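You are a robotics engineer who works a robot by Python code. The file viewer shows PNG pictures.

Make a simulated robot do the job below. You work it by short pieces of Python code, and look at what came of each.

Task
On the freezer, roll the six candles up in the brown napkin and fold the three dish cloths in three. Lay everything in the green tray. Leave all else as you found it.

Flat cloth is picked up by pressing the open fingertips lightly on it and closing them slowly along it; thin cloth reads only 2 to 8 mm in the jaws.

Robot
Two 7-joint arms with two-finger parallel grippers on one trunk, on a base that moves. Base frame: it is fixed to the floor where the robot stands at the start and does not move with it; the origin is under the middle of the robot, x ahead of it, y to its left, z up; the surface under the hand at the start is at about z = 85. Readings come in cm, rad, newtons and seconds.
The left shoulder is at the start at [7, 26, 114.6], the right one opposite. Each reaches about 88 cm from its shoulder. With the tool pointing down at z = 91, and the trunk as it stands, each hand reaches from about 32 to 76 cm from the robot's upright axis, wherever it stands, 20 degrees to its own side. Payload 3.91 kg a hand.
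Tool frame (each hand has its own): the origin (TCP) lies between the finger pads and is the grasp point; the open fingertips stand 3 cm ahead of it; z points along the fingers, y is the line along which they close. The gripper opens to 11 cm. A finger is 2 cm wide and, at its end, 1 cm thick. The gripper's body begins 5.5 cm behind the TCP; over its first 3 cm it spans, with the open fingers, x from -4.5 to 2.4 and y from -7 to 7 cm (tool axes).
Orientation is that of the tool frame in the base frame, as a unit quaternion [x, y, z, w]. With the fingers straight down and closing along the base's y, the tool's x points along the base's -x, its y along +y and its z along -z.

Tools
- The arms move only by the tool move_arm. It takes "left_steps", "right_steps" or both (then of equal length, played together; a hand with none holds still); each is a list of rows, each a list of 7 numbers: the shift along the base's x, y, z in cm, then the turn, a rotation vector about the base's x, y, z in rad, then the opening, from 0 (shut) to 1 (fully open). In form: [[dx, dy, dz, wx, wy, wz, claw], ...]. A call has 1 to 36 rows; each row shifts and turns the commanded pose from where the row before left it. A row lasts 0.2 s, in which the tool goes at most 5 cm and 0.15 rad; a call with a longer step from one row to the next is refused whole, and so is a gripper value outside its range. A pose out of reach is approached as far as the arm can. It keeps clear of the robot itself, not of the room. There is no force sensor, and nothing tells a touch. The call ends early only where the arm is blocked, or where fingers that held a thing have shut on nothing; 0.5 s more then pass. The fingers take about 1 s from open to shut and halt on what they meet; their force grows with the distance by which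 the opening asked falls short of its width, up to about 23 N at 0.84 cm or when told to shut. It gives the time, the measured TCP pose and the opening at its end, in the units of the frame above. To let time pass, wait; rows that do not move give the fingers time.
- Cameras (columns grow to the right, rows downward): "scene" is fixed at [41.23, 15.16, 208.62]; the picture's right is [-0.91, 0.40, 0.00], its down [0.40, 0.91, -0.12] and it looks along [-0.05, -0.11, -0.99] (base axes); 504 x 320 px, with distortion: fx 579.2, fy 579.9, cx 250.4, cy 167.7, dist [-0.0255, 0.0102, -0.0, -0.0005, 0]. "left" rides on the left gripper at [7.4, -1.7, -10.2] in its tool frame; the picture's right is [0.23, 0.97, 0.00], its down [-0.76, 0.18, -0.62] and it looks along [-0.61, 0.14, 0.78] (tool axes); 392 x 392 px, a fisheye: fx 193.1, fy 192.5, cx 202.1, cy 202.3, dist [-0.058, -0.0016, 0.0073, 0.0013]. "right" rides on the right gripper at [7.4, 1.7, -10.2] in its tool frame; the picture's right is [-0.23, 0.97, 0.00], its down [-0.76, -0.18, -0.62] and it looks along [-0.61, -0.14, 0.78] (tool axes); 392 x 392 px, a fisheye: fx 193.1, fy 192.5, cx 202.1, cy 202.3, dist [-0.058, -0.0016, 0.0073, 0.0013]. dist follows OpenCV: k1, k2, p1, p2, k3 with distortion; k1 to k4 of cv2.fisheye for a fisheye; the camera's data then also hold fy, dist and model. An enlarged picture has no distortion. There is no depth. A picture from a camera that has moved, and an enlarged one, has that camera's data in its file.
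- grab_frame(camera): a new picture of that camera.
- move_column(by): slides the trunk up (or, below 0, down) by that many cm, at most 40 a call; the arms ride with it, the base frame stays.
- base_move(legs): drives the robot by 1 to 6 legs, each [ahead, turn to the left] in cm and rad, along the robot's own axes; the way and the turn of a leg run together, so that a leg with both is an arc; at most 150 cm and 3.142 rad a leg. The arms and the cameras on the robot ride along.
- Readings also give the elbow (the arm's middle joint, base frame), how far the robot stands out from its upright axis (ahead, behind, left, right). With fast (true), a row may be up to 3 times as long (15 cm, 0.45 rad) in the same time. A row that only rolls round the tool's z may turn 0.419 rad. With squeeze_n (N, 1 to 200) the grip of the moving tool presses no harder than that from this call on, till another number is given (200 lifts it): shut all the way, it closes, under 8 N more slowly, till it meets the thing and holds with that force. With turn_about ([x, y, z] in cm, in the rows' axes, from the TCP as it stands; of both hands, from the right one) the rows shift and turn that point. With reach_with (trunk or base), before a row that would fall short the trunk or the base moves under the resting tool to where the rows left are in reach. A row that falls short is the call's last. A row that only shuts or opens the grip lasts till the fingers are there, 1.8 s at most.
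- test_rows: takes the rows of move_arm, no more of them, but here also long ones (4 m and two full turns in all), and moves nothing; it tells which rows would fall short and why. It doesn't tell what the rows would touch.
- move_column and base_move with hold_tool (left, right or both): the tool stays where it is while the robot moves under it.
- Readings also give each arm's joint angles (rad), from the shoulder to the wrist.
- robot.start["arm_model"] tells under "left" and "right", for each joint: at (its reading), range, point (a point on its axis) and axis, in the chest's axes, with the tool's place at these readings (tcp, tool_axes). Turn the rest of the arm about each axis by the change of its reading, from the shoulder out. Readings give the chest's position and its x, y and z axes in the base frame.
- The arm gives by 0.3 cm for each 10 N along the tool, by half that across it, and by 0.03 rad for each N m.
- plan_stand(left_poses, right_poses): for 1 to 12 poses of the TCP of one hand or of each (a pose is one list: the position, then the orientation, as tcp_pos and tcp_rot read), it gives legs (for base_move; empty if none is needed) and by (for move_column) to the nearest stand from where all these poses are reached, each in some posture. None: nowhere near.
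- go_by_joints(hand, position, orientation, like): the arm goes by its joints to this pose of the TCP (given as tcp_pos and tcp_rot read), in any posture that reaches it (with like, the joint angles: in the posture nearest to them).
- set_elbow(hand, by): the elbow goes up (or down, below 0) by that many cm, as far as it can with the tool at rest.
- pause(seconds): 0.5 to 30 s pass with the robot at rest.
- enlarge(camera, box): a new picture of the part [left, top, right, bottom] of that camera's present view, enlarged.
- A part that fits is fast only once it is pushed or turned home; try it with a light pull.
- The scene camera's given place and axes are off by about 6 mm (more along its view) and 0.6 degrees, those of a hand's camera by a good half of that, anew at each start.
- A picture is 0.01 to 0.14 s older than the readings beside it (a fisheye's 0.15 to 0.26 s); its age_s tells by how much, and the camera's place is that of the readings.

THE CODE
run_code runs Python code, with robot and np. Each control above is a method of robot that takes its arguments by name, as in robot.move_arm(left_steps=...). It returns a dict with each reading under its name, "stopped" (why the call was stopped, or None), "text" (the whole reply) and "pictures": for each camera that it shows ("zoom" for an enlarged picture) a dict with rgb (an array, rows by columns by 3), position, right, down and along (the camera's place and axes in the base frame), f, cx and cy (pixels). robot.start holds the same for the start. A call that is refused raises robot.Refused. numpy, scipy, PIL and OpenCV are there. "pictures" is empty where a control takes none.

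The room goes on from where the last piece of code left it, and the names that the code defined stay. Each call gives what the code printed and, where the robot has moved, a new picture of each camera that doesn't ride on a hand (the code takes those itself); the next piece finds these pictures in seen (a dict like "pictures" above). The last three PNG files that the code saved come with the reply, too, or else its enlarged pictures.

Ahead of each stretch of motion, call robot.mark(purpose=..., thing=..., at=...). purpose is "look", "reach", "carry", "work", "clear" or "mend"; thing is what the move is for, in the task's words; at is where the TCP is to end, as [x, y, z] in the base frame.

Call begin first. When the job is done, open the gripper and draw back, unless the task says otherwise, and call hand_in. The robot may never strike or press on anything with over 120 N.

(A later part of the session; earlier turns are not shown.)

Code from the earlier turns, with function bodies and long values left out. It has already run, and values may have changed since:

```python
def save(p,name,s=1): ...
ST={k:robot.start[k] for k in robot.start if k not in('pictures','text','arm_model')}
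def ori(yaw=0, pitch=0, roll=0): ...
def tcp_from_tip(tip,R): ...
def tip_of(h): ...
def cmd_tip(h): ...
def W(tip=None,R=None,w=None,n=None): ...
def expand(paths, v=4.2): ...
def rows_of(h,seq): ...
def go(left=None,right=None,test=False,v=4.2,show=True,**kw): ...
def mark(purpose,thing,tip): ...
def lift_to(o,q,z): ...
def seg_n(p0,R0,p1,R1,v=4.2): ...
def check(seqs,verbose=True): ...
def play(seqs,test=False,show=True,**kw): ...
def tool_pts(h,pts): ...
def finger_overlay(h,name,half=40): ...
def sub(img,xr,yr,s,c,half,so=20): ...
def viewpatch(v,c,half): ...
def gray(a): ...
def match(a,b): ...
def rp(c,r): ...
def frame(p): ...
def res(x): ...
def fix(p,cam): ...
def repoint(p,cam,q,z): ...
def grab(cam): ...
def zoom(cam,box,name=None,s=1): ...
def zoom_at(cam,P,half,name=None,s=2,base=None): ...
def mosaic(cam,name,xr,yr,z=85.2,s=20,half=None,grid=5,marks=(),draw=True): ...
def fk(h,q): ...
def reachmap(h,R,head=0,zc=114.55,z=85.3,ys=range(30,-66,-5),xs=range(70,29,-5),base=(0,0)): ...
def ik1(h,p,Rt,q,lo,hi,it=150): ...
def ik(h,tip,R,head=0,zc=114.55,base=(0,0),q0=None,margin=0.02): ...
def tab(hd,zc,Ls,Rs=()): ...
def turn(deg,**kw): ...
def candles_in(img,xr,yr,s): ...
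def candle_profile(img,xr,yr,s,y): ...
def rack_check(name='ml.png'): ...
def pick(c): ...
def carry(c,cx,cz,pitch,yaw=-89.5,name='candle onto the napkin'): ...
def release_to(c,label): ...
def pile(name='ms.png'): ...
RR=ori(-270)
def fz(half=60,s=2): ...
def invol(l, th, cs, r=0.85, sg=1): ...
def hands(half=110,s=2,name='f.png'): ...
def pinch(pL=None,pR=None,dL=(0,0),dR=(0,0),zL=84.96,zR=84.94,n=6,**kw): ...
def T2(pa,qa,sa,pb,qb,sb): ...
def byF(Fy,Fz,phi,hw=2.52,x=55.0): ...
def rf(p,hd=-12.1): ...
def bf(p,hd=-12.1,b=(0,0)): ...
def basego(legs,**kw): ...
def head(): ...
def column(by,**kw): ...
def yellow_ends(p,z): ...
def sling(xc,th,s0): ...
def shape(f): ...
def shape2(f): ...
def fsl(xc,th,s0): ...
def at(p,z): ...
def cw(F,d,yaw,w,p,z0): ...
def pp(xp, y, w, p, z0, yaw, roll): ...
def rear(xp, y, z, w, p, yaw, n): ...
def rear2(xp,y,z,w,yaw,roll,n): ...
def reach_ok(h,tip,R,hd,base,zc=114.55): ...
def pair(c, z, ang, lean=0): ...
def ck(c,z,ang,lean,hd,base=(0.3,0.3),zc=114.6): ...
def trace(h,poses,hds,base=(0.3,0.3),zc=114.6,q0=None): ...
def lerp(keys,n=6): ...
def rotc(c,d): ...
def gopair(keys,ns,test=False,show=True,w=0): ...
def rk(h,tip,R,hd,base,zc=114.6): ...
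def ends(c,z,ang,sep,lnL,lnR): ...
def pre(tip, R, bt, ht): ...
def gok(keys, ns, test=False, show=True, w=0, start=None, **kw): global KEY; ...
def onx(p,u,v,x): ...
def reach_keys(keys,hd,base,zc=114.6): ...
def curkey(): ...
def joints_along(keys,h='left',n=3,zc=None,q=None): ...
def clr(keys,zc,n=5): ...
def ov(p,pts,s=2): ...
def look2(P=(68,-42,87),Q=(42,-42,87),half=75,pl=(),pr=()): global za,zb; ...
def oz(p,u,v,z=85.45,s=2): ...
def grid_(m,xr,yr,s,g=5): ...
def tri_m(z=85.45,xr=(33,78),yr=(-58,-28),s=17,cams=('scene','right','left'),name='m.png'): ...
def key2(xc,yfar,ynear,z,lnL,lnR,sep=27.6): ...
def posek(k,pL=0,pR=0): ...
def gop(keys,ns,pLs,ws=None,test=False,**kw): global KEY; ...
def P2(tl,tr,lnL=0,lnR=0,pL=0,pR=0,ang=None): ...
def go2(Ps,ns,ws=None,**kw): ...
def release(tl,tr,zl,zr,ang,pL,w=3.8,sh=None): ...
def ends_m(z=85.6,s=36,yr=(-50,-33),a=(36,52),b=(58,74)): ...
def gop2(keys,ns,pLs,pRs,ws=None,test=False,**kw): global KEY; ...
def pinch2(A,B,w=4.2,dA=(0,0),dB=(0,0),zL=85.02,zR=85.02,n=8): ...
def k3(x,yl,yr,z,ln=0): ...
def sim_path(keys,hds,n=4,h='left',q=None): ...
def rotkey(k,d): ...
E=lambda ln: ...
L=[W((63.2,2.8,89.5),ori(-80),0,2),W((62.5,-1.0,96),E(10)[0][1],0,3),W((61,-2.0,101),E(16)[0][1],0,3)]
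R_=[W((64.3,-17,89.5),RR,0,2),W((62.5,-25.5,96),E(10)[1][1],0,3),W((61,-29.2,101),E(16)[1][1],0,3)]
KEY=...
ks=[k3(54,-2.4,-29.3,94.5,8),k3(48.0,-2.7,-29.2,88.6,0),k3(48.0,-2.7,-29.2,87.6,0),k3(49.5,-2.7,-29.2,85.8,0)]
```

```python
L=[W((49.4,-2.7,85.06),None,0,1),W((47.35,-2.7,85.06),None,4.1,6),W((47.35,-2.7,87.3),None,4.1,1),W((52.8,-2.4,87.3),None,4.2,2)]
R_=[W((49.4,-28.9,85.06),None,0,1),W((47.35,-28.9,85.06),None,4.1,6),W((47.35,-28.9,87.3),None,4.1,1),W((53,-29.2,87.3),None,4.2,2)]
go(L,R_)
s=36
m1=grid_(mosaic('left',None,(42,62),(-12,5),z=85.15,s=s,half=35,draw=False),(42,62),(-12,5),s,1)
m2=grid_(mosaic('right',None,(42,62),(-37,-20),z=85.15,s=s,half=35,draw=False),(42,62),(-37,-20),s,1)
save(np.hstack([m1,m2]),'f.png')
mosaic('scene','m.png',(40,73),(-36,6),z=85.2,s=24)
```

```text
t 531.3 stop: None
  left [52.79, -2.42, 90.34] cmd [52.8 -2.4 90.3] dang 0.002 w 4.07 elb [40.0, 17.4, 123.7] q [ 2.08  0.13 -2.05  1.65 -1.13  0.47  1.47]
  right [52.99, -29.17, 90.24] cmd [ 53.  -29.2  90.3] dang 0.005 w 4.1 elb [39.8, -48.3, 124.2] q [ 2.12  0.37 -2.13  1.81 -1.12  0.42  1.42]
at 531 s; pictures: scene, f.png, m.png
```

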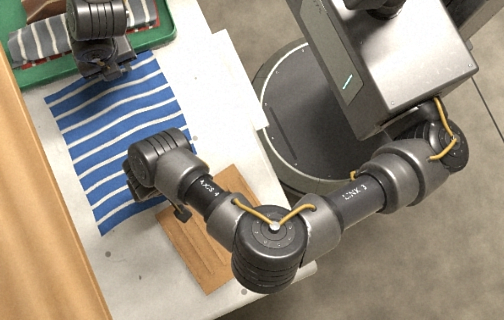

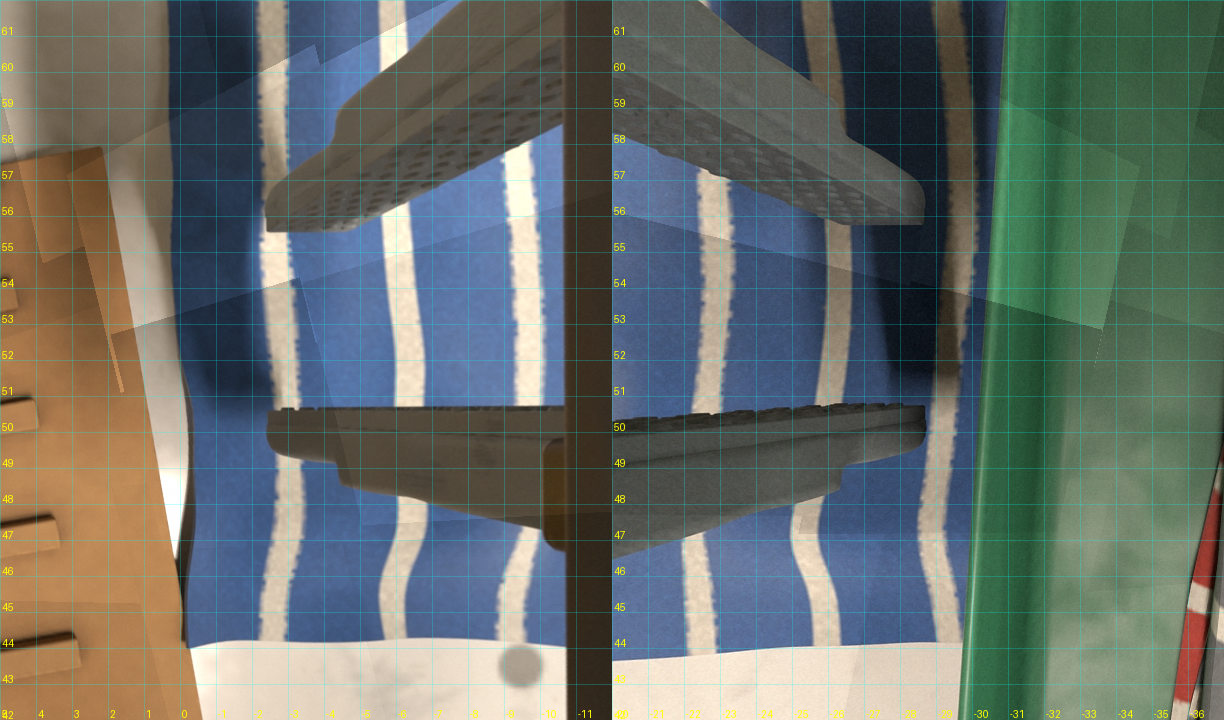

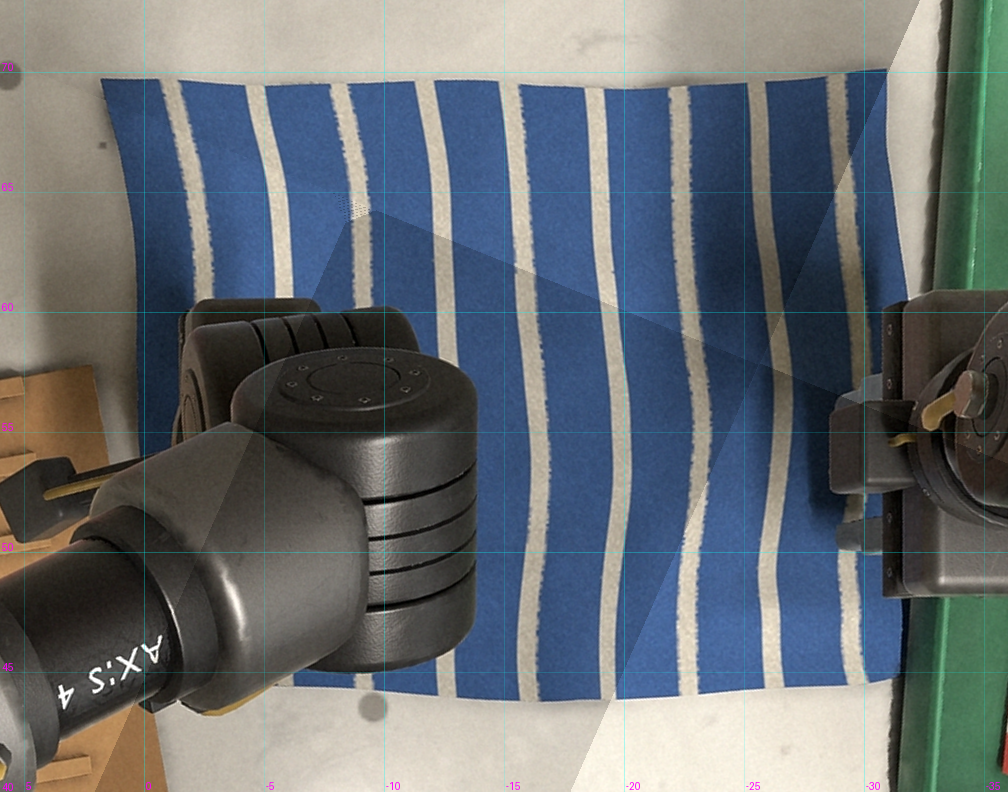

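```python
pinch2((52.4,-2.15),(52.5,-29.35),4.1,zL=85.04,zR=85.04)
hands(100)
```

```text
t 535.5 stop: None
  left [52.33, -2.22, 88.21] cmd [52.4  -2.15 88.04] dang 0.005 w 0.25 elb [40.6, 17.8, 122.39] q [ 2.04  0.14 -2.05  1.68 -1.12  0.41  1.49]
  right [52.48, -29.31, 88.16] cmd [ 52.5  -29.35  88.04] dang 0.003 w 0.22 elb [40.4, -48.4, 123.3] q [ 2.09  0.37 -2.15  1.84 -1.09  0.37  1.45]
[52.33426126 -2.23272375 85.21003001] [ 52.48423727 -29.31424927  85.160006  ]
at 536 s; pictures: scene, f.png
```

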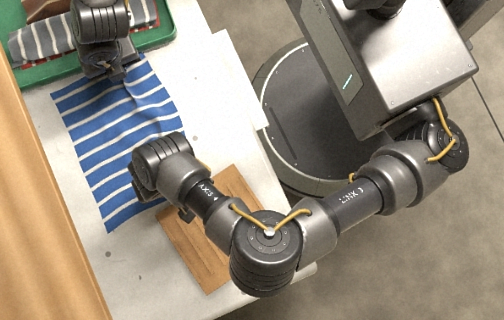

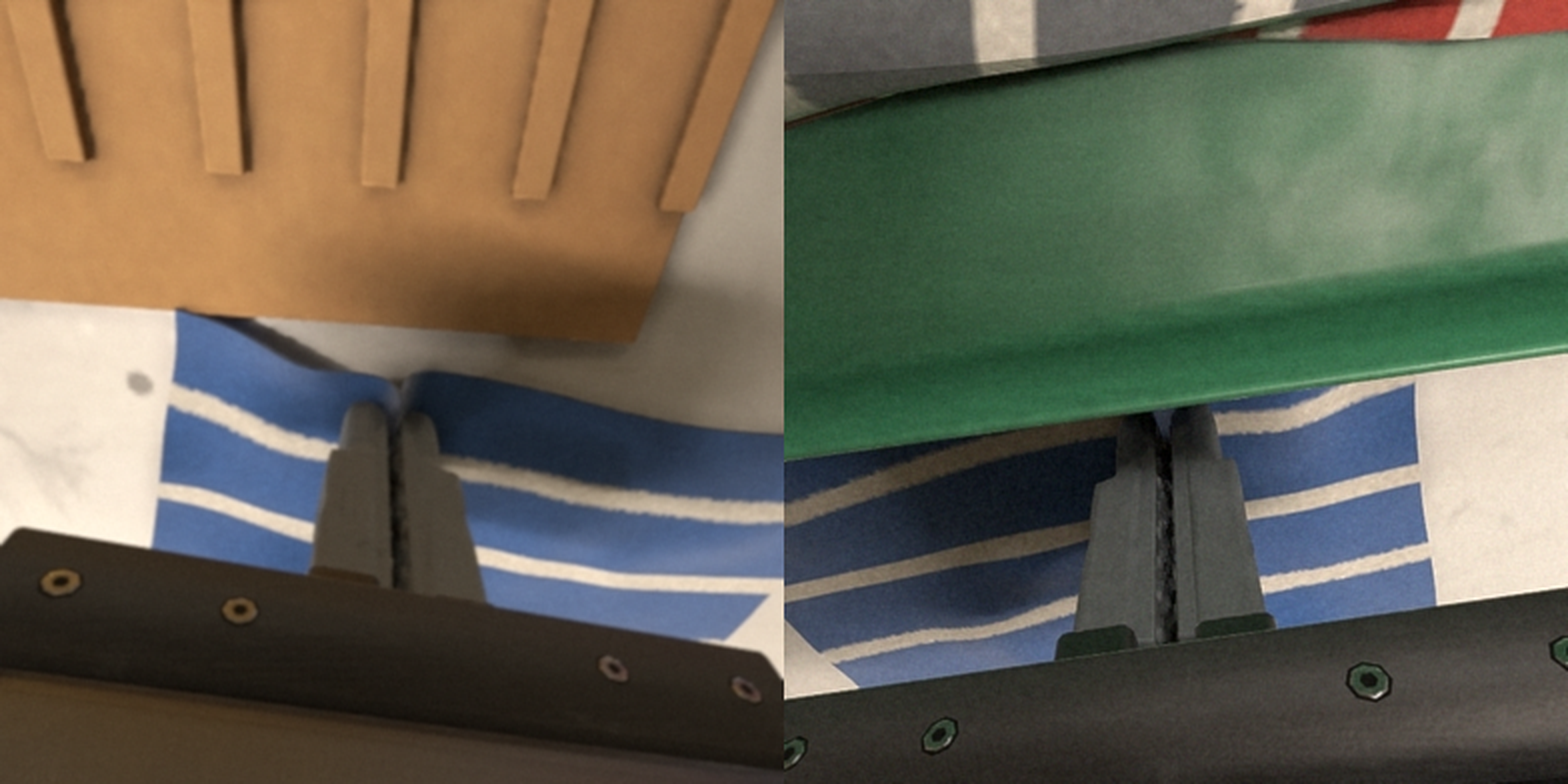

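```python
mark('carry','blue dish cloth',(55.6,-35,106.8))
Kn=curkey();Ku2=rotkey(np.array((52,-12,107.3,72,28.05,35,5)),head()+6.06);print(Ku2.round(1))
ks=[(53,-15.4,90,90,27.6,4,2),(54,-13.5,100,87,28.05,18,5),tuple(Ku2)]
if gok(ks,[2,3,4],test=True,start=Kn):
    gok(ks,[2,3,4],start=Kn)
    print(np.linalg.norm(tip_of('left')-tip_of('right')))
    look2(tuple(tip_of('left')-[0,0,8]),tuple(tip_of('right')-[0,0,8]),80)
```

```text
[ 51.5  -4.9 107.3  79.9  28.   35.    5. ]
9 rows: every row is in reach
t 538.6 stop: None
  left [52.22, 9.45, 109.74] cmd [ 52.26   9.21 109.76] dang 0.006 w 0.25 elb [26.4, 33.2, 132.4] q [ 2.5   0.59 -1.95  2.07 -1.15  0.16  1.29]
  right [48.75, -18.42, 110.37] cmd [ 48.75 -18.66 110.29] dang 0.004 w 0.22 elb [31.5, -38.8, 136.3] q [ 2.5   0.12 -1.99  1.62 -1.25  0.82  1.66]
28.04278295221397
at 540 s; pictures: scene, f.png
```

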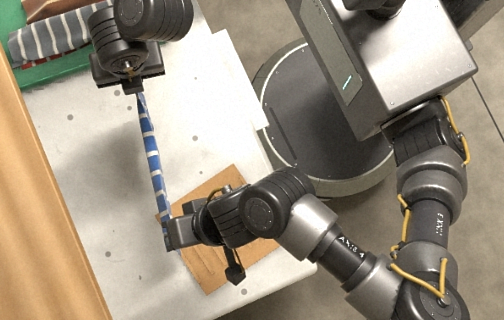

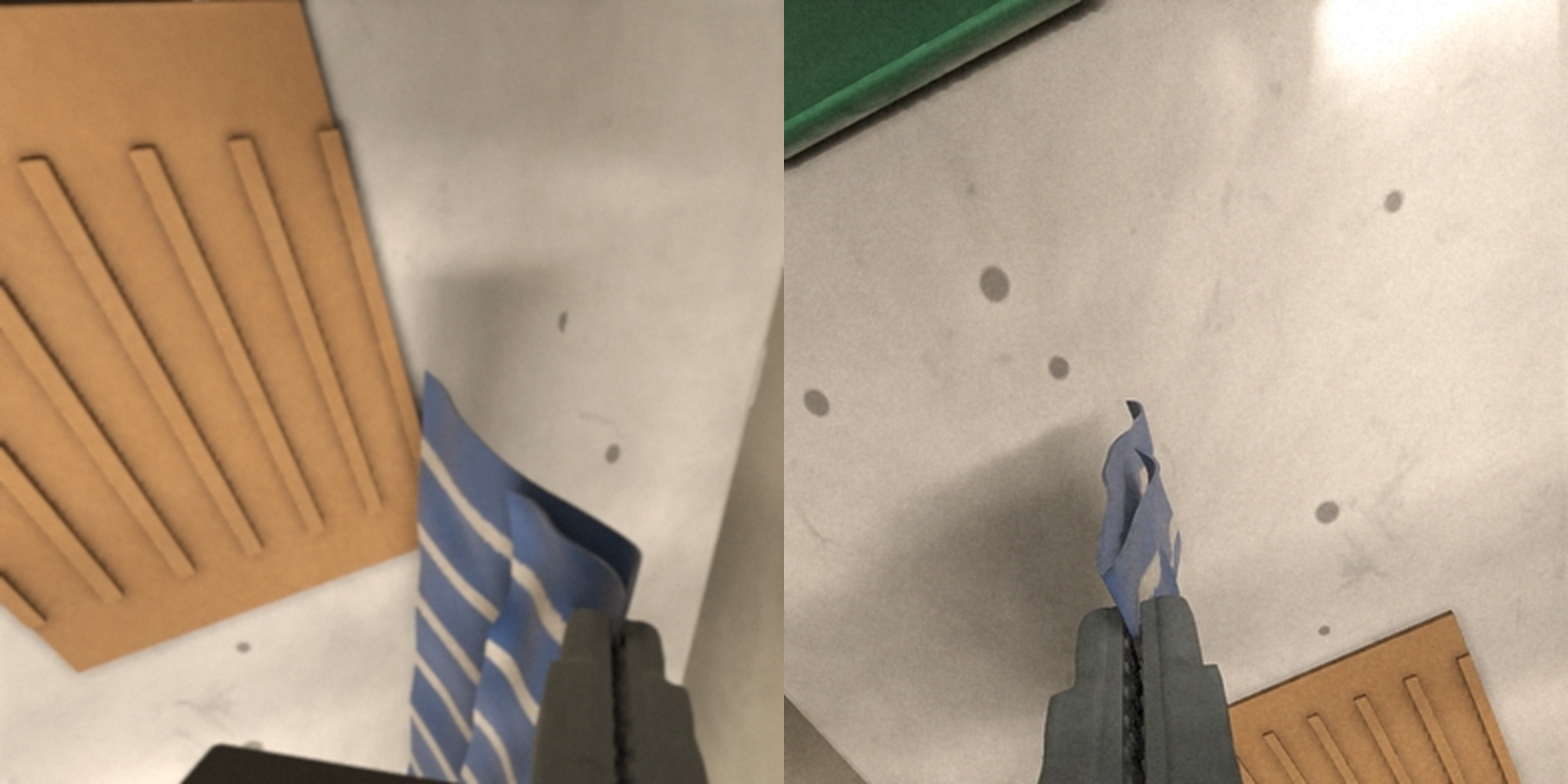

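```python
basego([[0,-44.3-head()]])
Kt=curkey();print(Kt.round(1),ST['left_elbow'],ST['left_grip_width'],ST['right_grip_width'])
S_=28.1
Ke=np.array(key2(55.6,-35.6,-34.4,107.0,32,-15,S_));Km=Kt+(Ke-Kt)*.5;Km[2]=107.3;Km[6]=-10
if gok([Km,Ke],[4,4],test=True,start=Kt):
    gok([Km,Ke],[4,4],start=Kt)
    look2((69,-37,93),(42,-37,93),80);tri_m(z=87.2)
```

```text
base [0.35, -12.1, -0.769] None [0.11, -12.2, 106.58] -44.21
[ 41.2 -44.  107.3  33.9  28.1  34.9   5.1] [51.1, 0.4, 132.3] 0.25 0.22
8 rows: every row is in reach
t 546.6 stop: None
  left [69.63, -33.99, 109.61] cmd [ 69.71 -34.01 109.54] dang 0.004 w 0.25 elb [55.2, 0.2, 127.0] q [ 2.34  0.66 -2.18  1.29 -1.    0.7  -0.02]
  right [41.43, -35.35, 109.87] cmd [ 41.53 -35.18 109.9 ] dang 0.003 w 0.22 elb [14.3, -44.5, 131.4] q [ 2.37 -0.26 -1.89  1.1  -1.17  1.12  2.4 ]
at 548 s; pictures: scene, f.png, m.png
```

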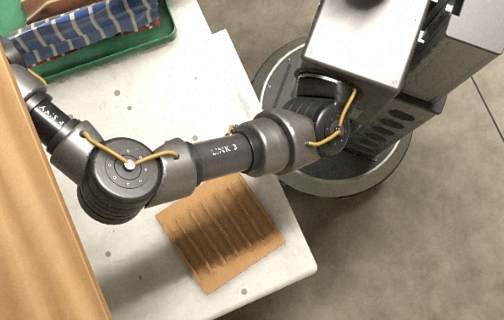

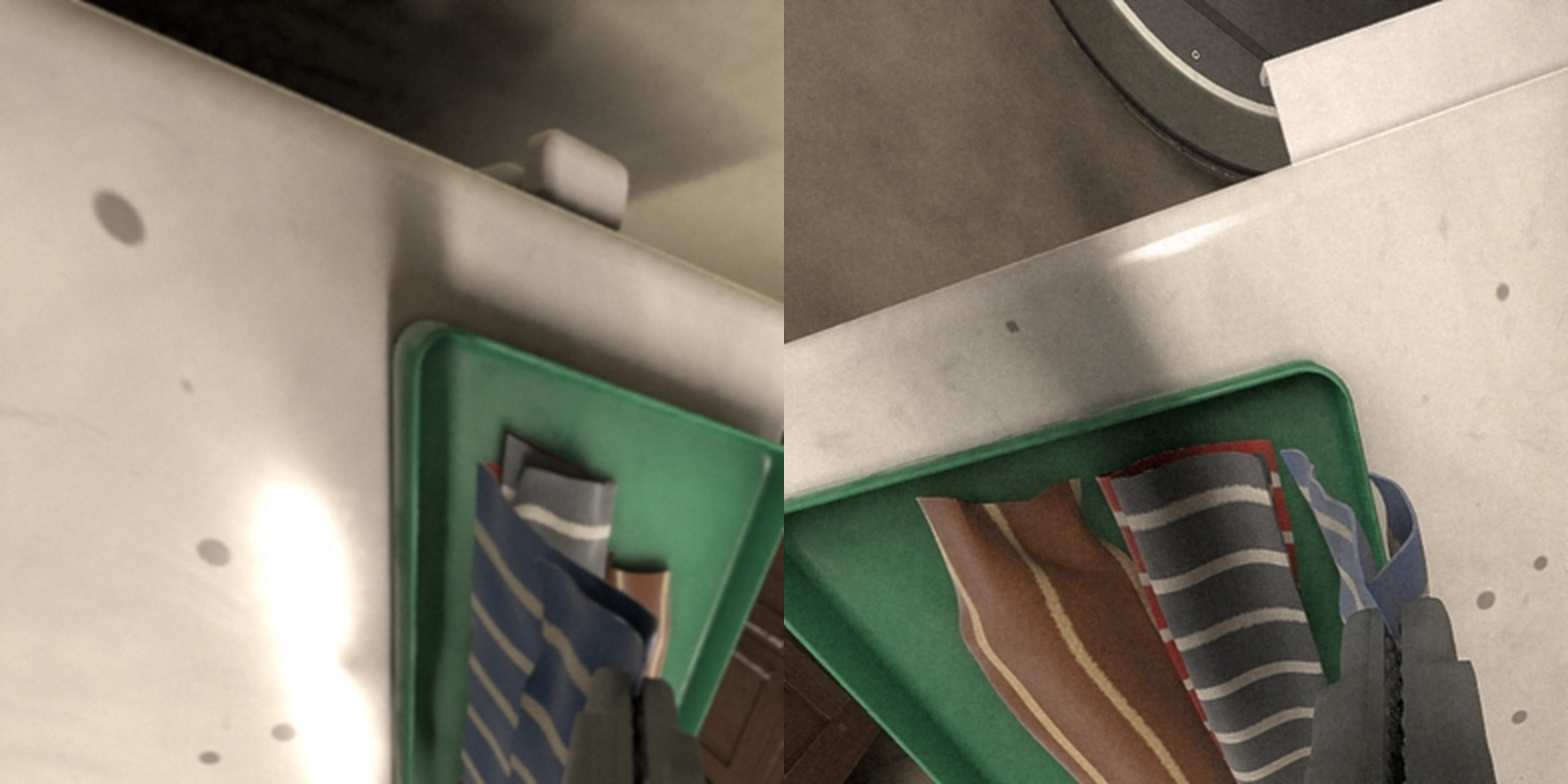

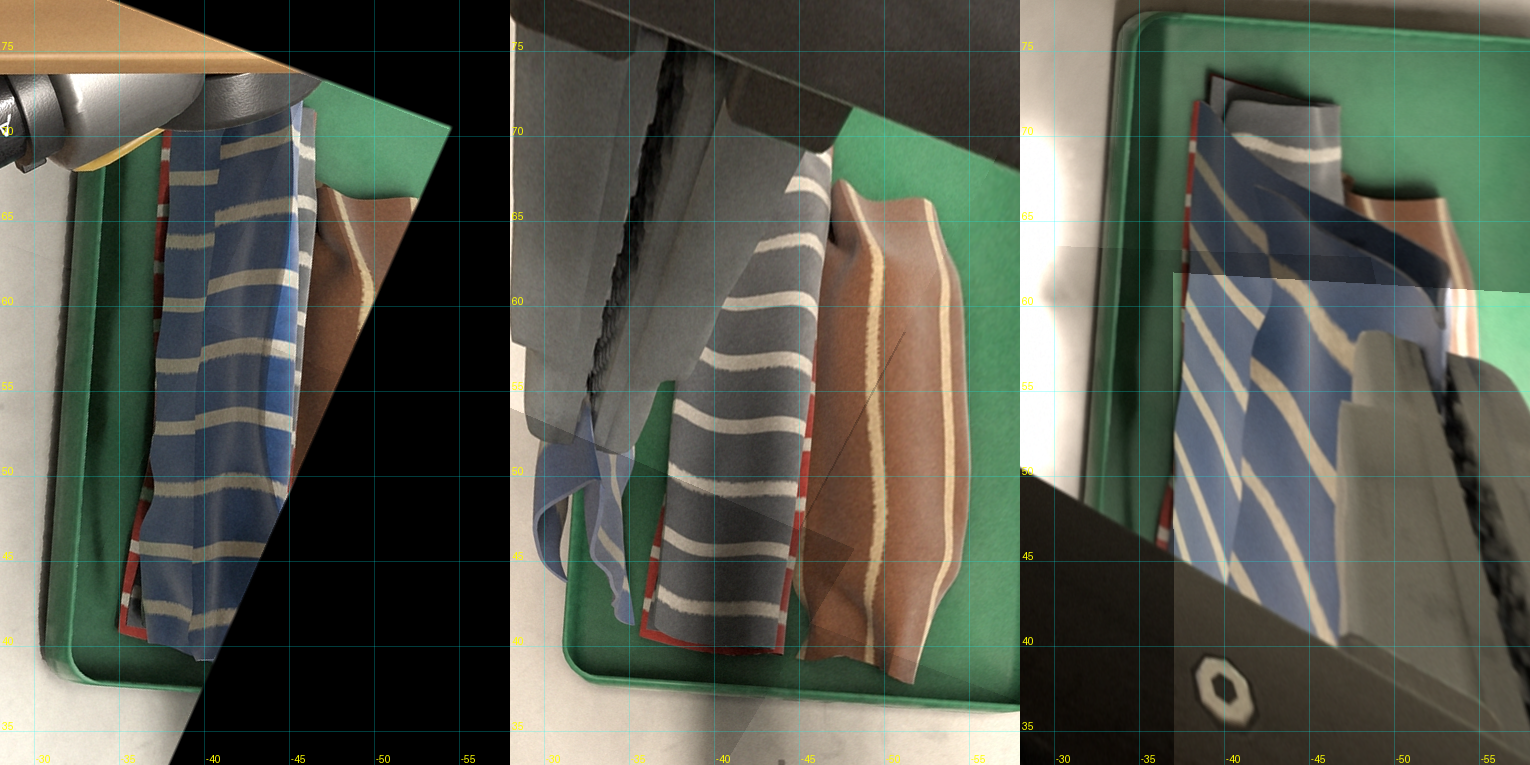

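```python
mark('work','blue dish cloth',(55.5,-47.5,94))
ks=[key2(55.4,-36.9,-35.2,104.3,25,-13,S_),key2(55.4,-40.6,-38.9,101.7,21,-11,S_),key2(55.4,-43.4,-41.4,98.8,18,-9,S_),key2(55.5,-45.7,-43.6,96.1,15,-7,S_)]
if gop(ks,[3,1,2,3],[0,0,0,0],test=True):
    gop(ks,[3,1,2,3],[0,0,0,0])
    look2((69,-41,88),(41,-41,88),70);tri_m(z=87.2)
```

```text
9 rows: every row is in reach
t 551.5 stop: None
  left [69.37, -45.28, 99.05] cmd [ 69.57 -44.93  99.  ] dang 0.004 w 0.25 elb [50.7, -20.31, 121.1] q [ 2.03  0.15 -2.42  0.69 -1.07  0.96 -0.17]
  right [41.35, -44.22, 98.99] cmd [ 41.46 -43.96  99.08] dang 0.005 w 0.22 elb [15.5, -50.9, 126.6] q [ 2.18 -0.17 -1.97  1.26 -1.16  0.81  2.37]
at 552 s; pictures: scene, f.png, m.png
```

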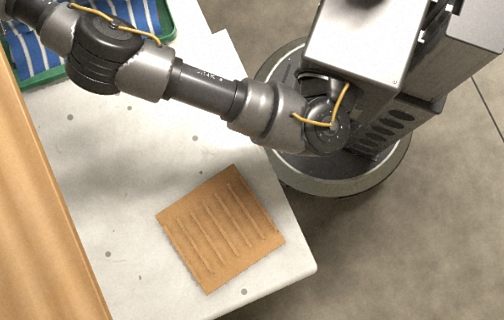

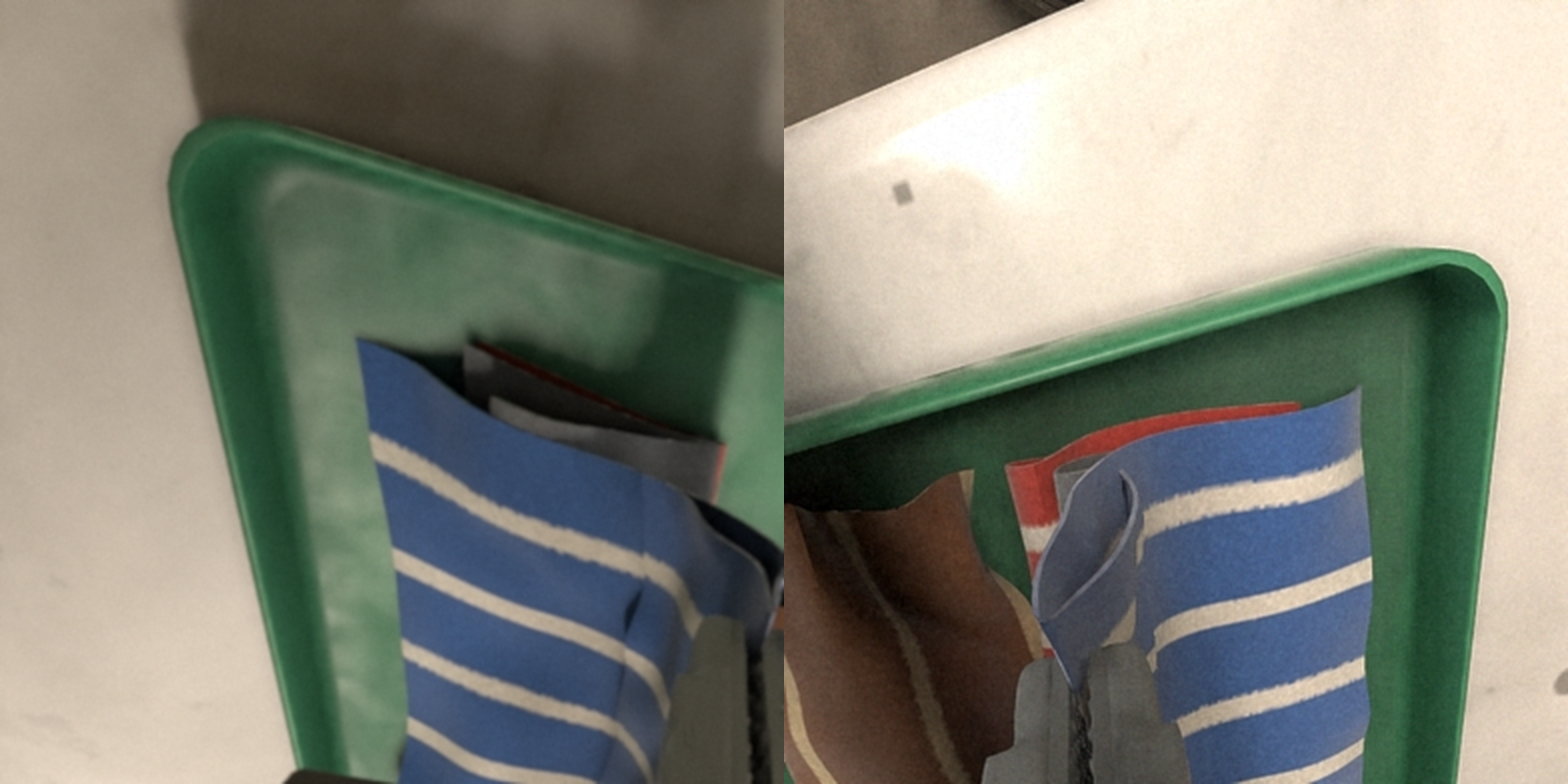

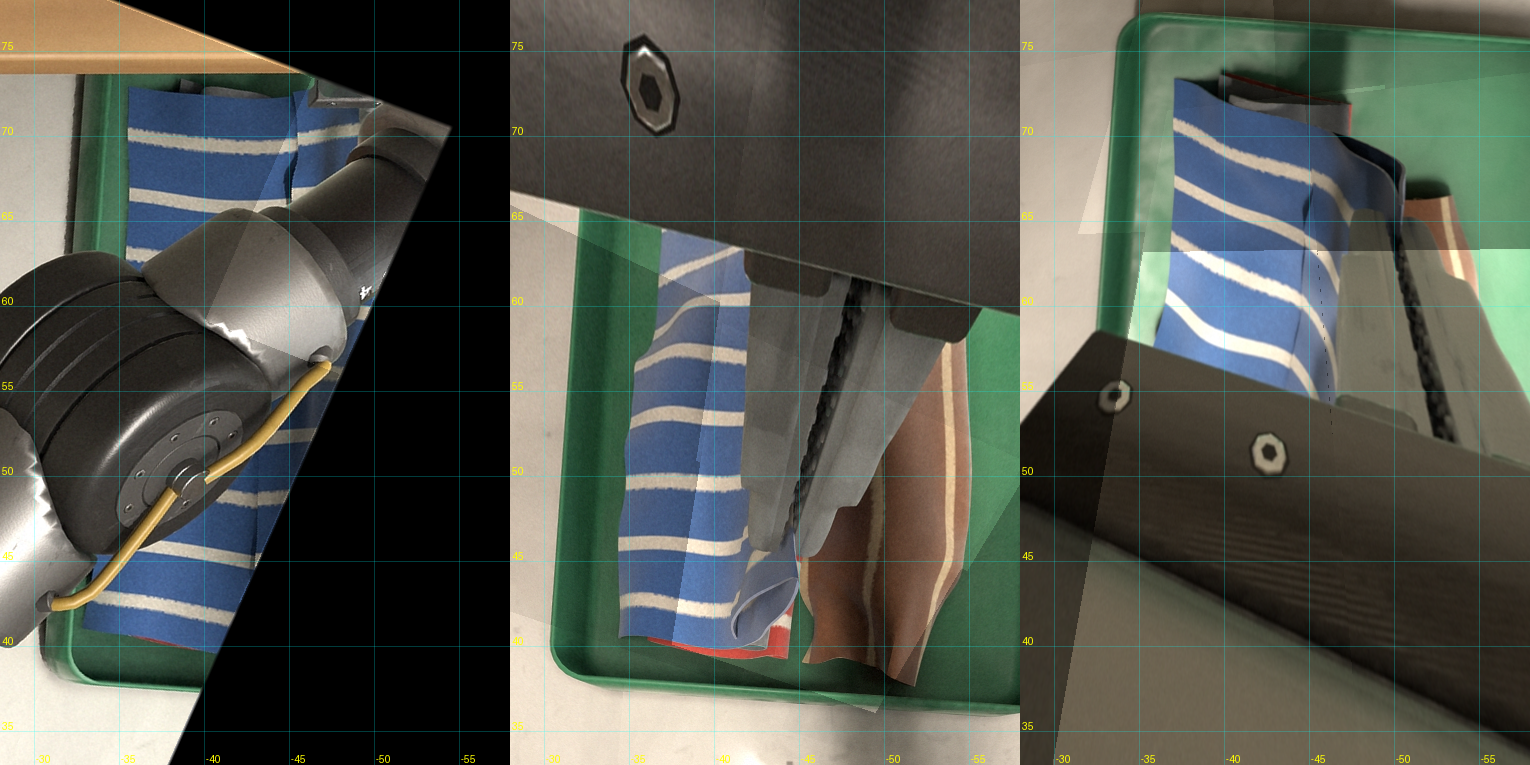

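```python
ks=[key2(55.4,-49.6,-47.3,96.1,22,-7,S_)]
if gop(ks,[5],[0],test=True):
    gop(ks,[5],[0])
    look2((69,-42,88),(41,-41,88),70);tri_m(z=87.2)
```

```text
5 rows: every row is in reach
t 553.2 stop: None
  left [69.39, -48.69, 98.88] cmd [ 69.49 -48.48  98.88] dang 0.007 w 0.25 elb [51.2, -20.5, 119.6] q [ 1.98  0.16 -2.3   0.64 -1.    0.89 -0.14]
  right [41.35, -47.86, 99.05] cmd [ 41.37 -47.66  99.08] dang 0.006 w 0.22 elb [14.9, -51.7, 126.69] q [ 2.18 -0.14 -2.06  1.22 -1.12  0.86  2.3 ]
at 554 s; pictures: scene, f.png, m.png
```

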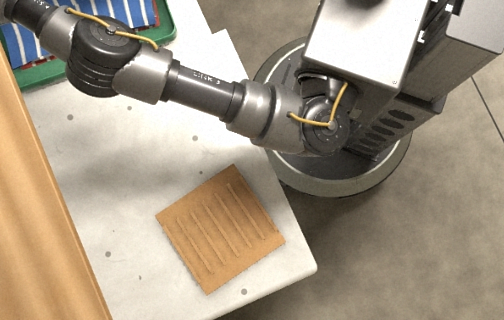

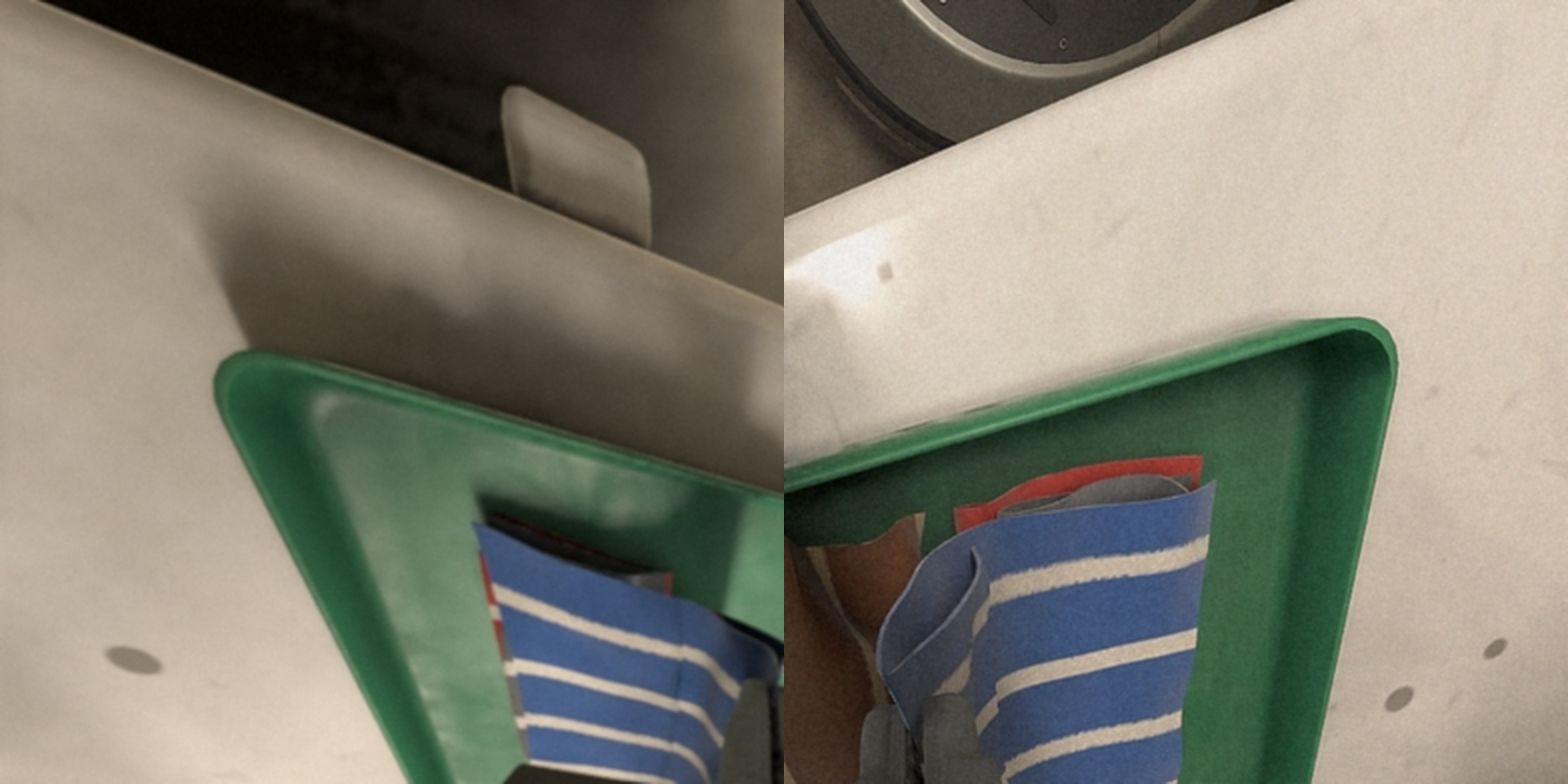

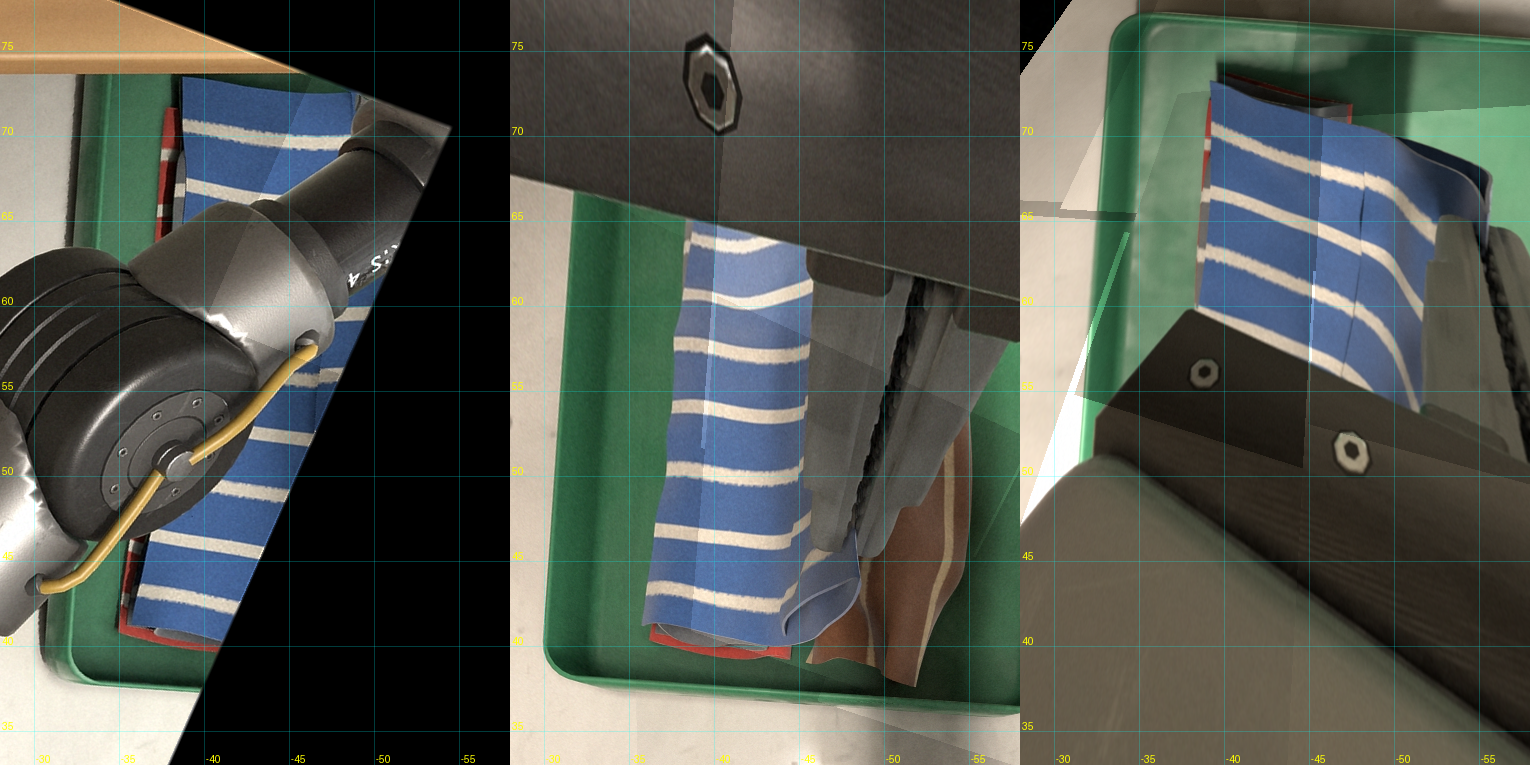

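```python
ks=[key2(55.5,-49.5,-46.9,94.0,20,-5,S_),key2(55.8,-47.1,-44.0,93.0,20,-3,S_),key2(56.2,-43.8,-40.8,91.6,22,0,S_),key2(56.6,-41.1,-38.2,89.9,24,3,S_),key2(56.7,-40.6,-37.7,88.6,25,5,S_)]
if gop2(ks,[2,2,3,3,2],[0]*5,[0,-1,-2,-3,-4],test=True):
    gop2(ks,[2,2,3,3,2],[0]*5,[0,-1,-2,-3,-4])
    look2((70,-43,87),(41,-41,87),70);tri_m(z=87.4)
```

```text
12 rows: every row is in reach
t 556.4 stop: None
  left [70.75, -39.53, 91.37] cmd [ 70.81 -39.34  91.32] dang 0.002 w 0.25 elb [58.5, -7.6, 117.0] q [ 1.94  0.57 -2.07  1.17 -0.95  0.5  -0.14]
  right [42.48, -37.63, 91.58] cmd [ 42.54 -37.42  91.58] dang 0.003 w 0.22 elb [19.3, -46.0, 123.5] q [ 2.11 -0.34 -1.94  1.38 -1.16  0.5   2.64]
at 557 s; pictures: scene, f.png, m.png
```

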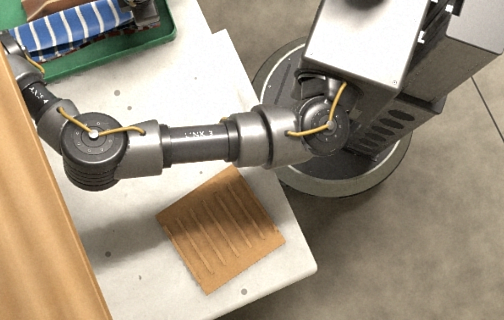

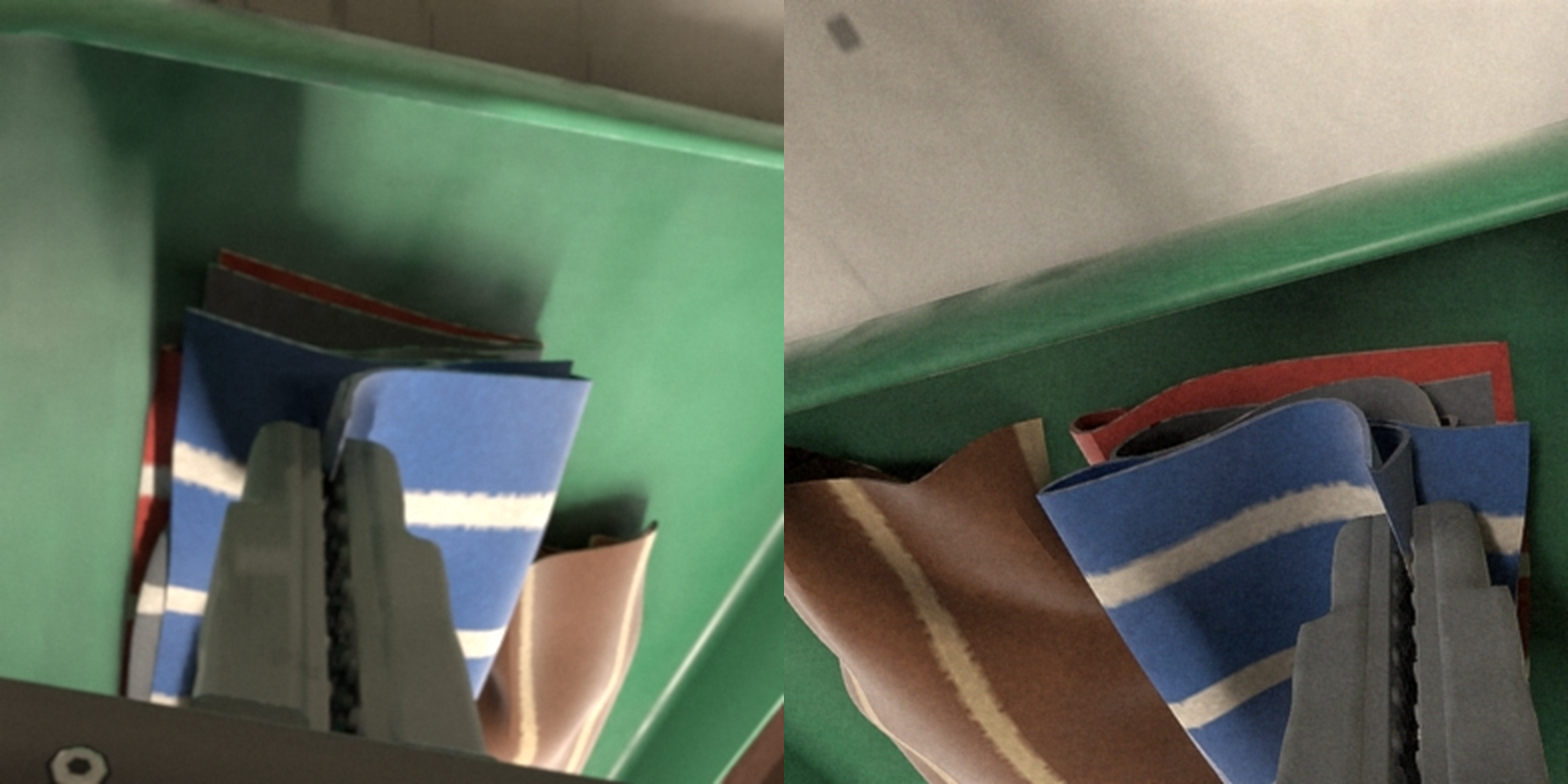

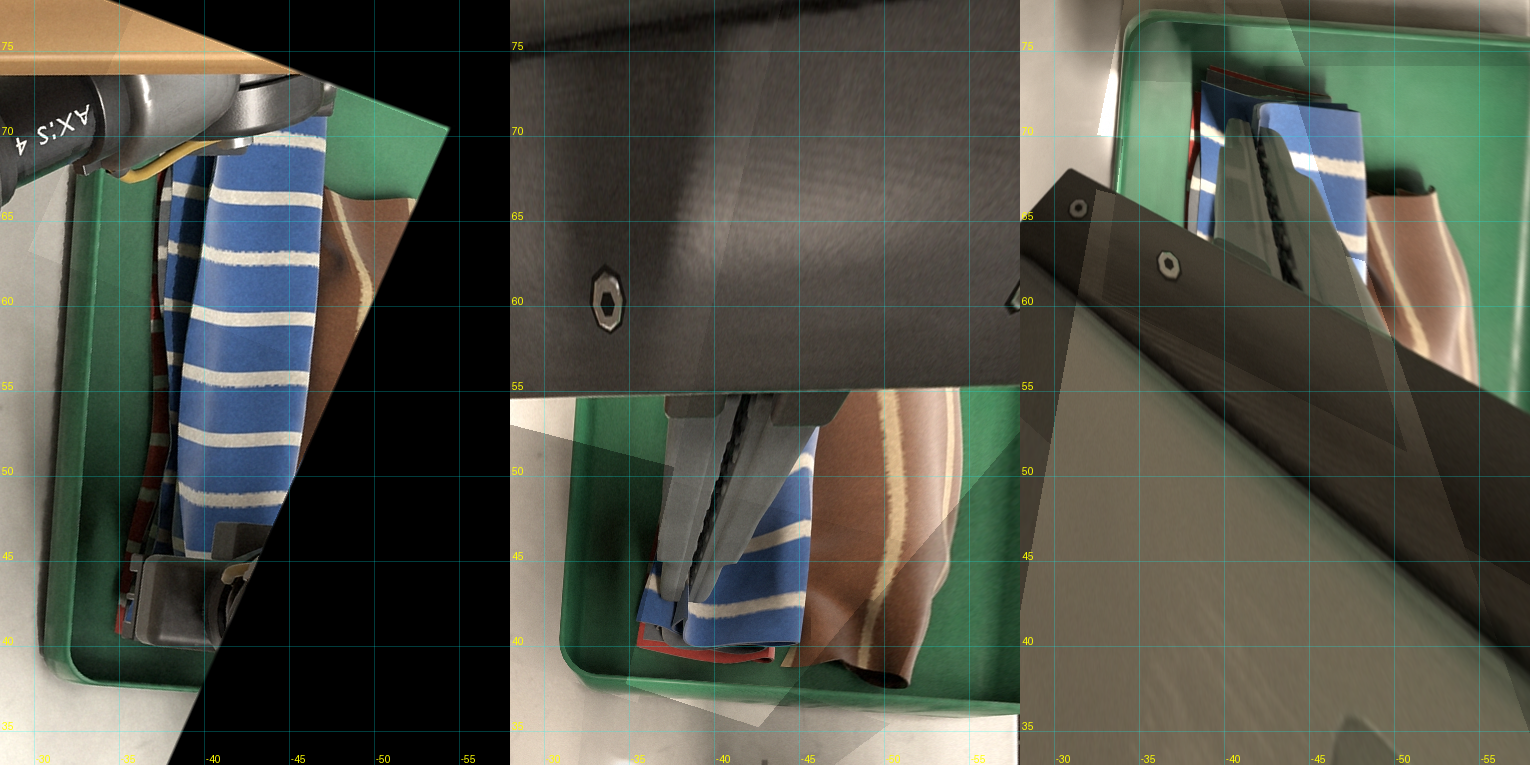

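```python
mark('clear','blue dish cloth',(56.8,-36.5,92))
ks=[key2(56.85,-39.2,-36.3,88.4,22,5,S_),key2(56.95,-37.6,-35.0,88.5,20,3,S_),key2(56.95,-37.6,-35.0,92,16,0,S_)]
if gop2(ks,[4,3,2],[0]*3,[-4,-4,-4],ws=[2.6,2.6,3],test=True):
    gop2(ks,[4,3,2],[0]*3,[-4,-4,-4],ws=[2.6,2.6,3])
    look2((70,-43,87),(41,-41,87),70);tri_m(z=87.4)
```

```text
9 rows: every row is in reach
t 558.9 stop: None
  left [70.87, -37.03, 94.95] cmd [ 71.02 -36.78  94.88] dang 0.005 w 2.95 elb [56.7, -9.5, 120.6] q [ 2.04  0.49 -2.17  1.1  -1.12  0.6  -0.2 ]
  right [42.68, -35.17, 94.99] cmd [ 42.75 -34.98  94.99] dang 0.004 w 2.84 elb [18.7, -45.8, 124.8] q [ 2.14 -0.32 -1.85  1.34 -1.18  0.57  2.62]
at 559 s; pictures: scene, f.png, m.png
```

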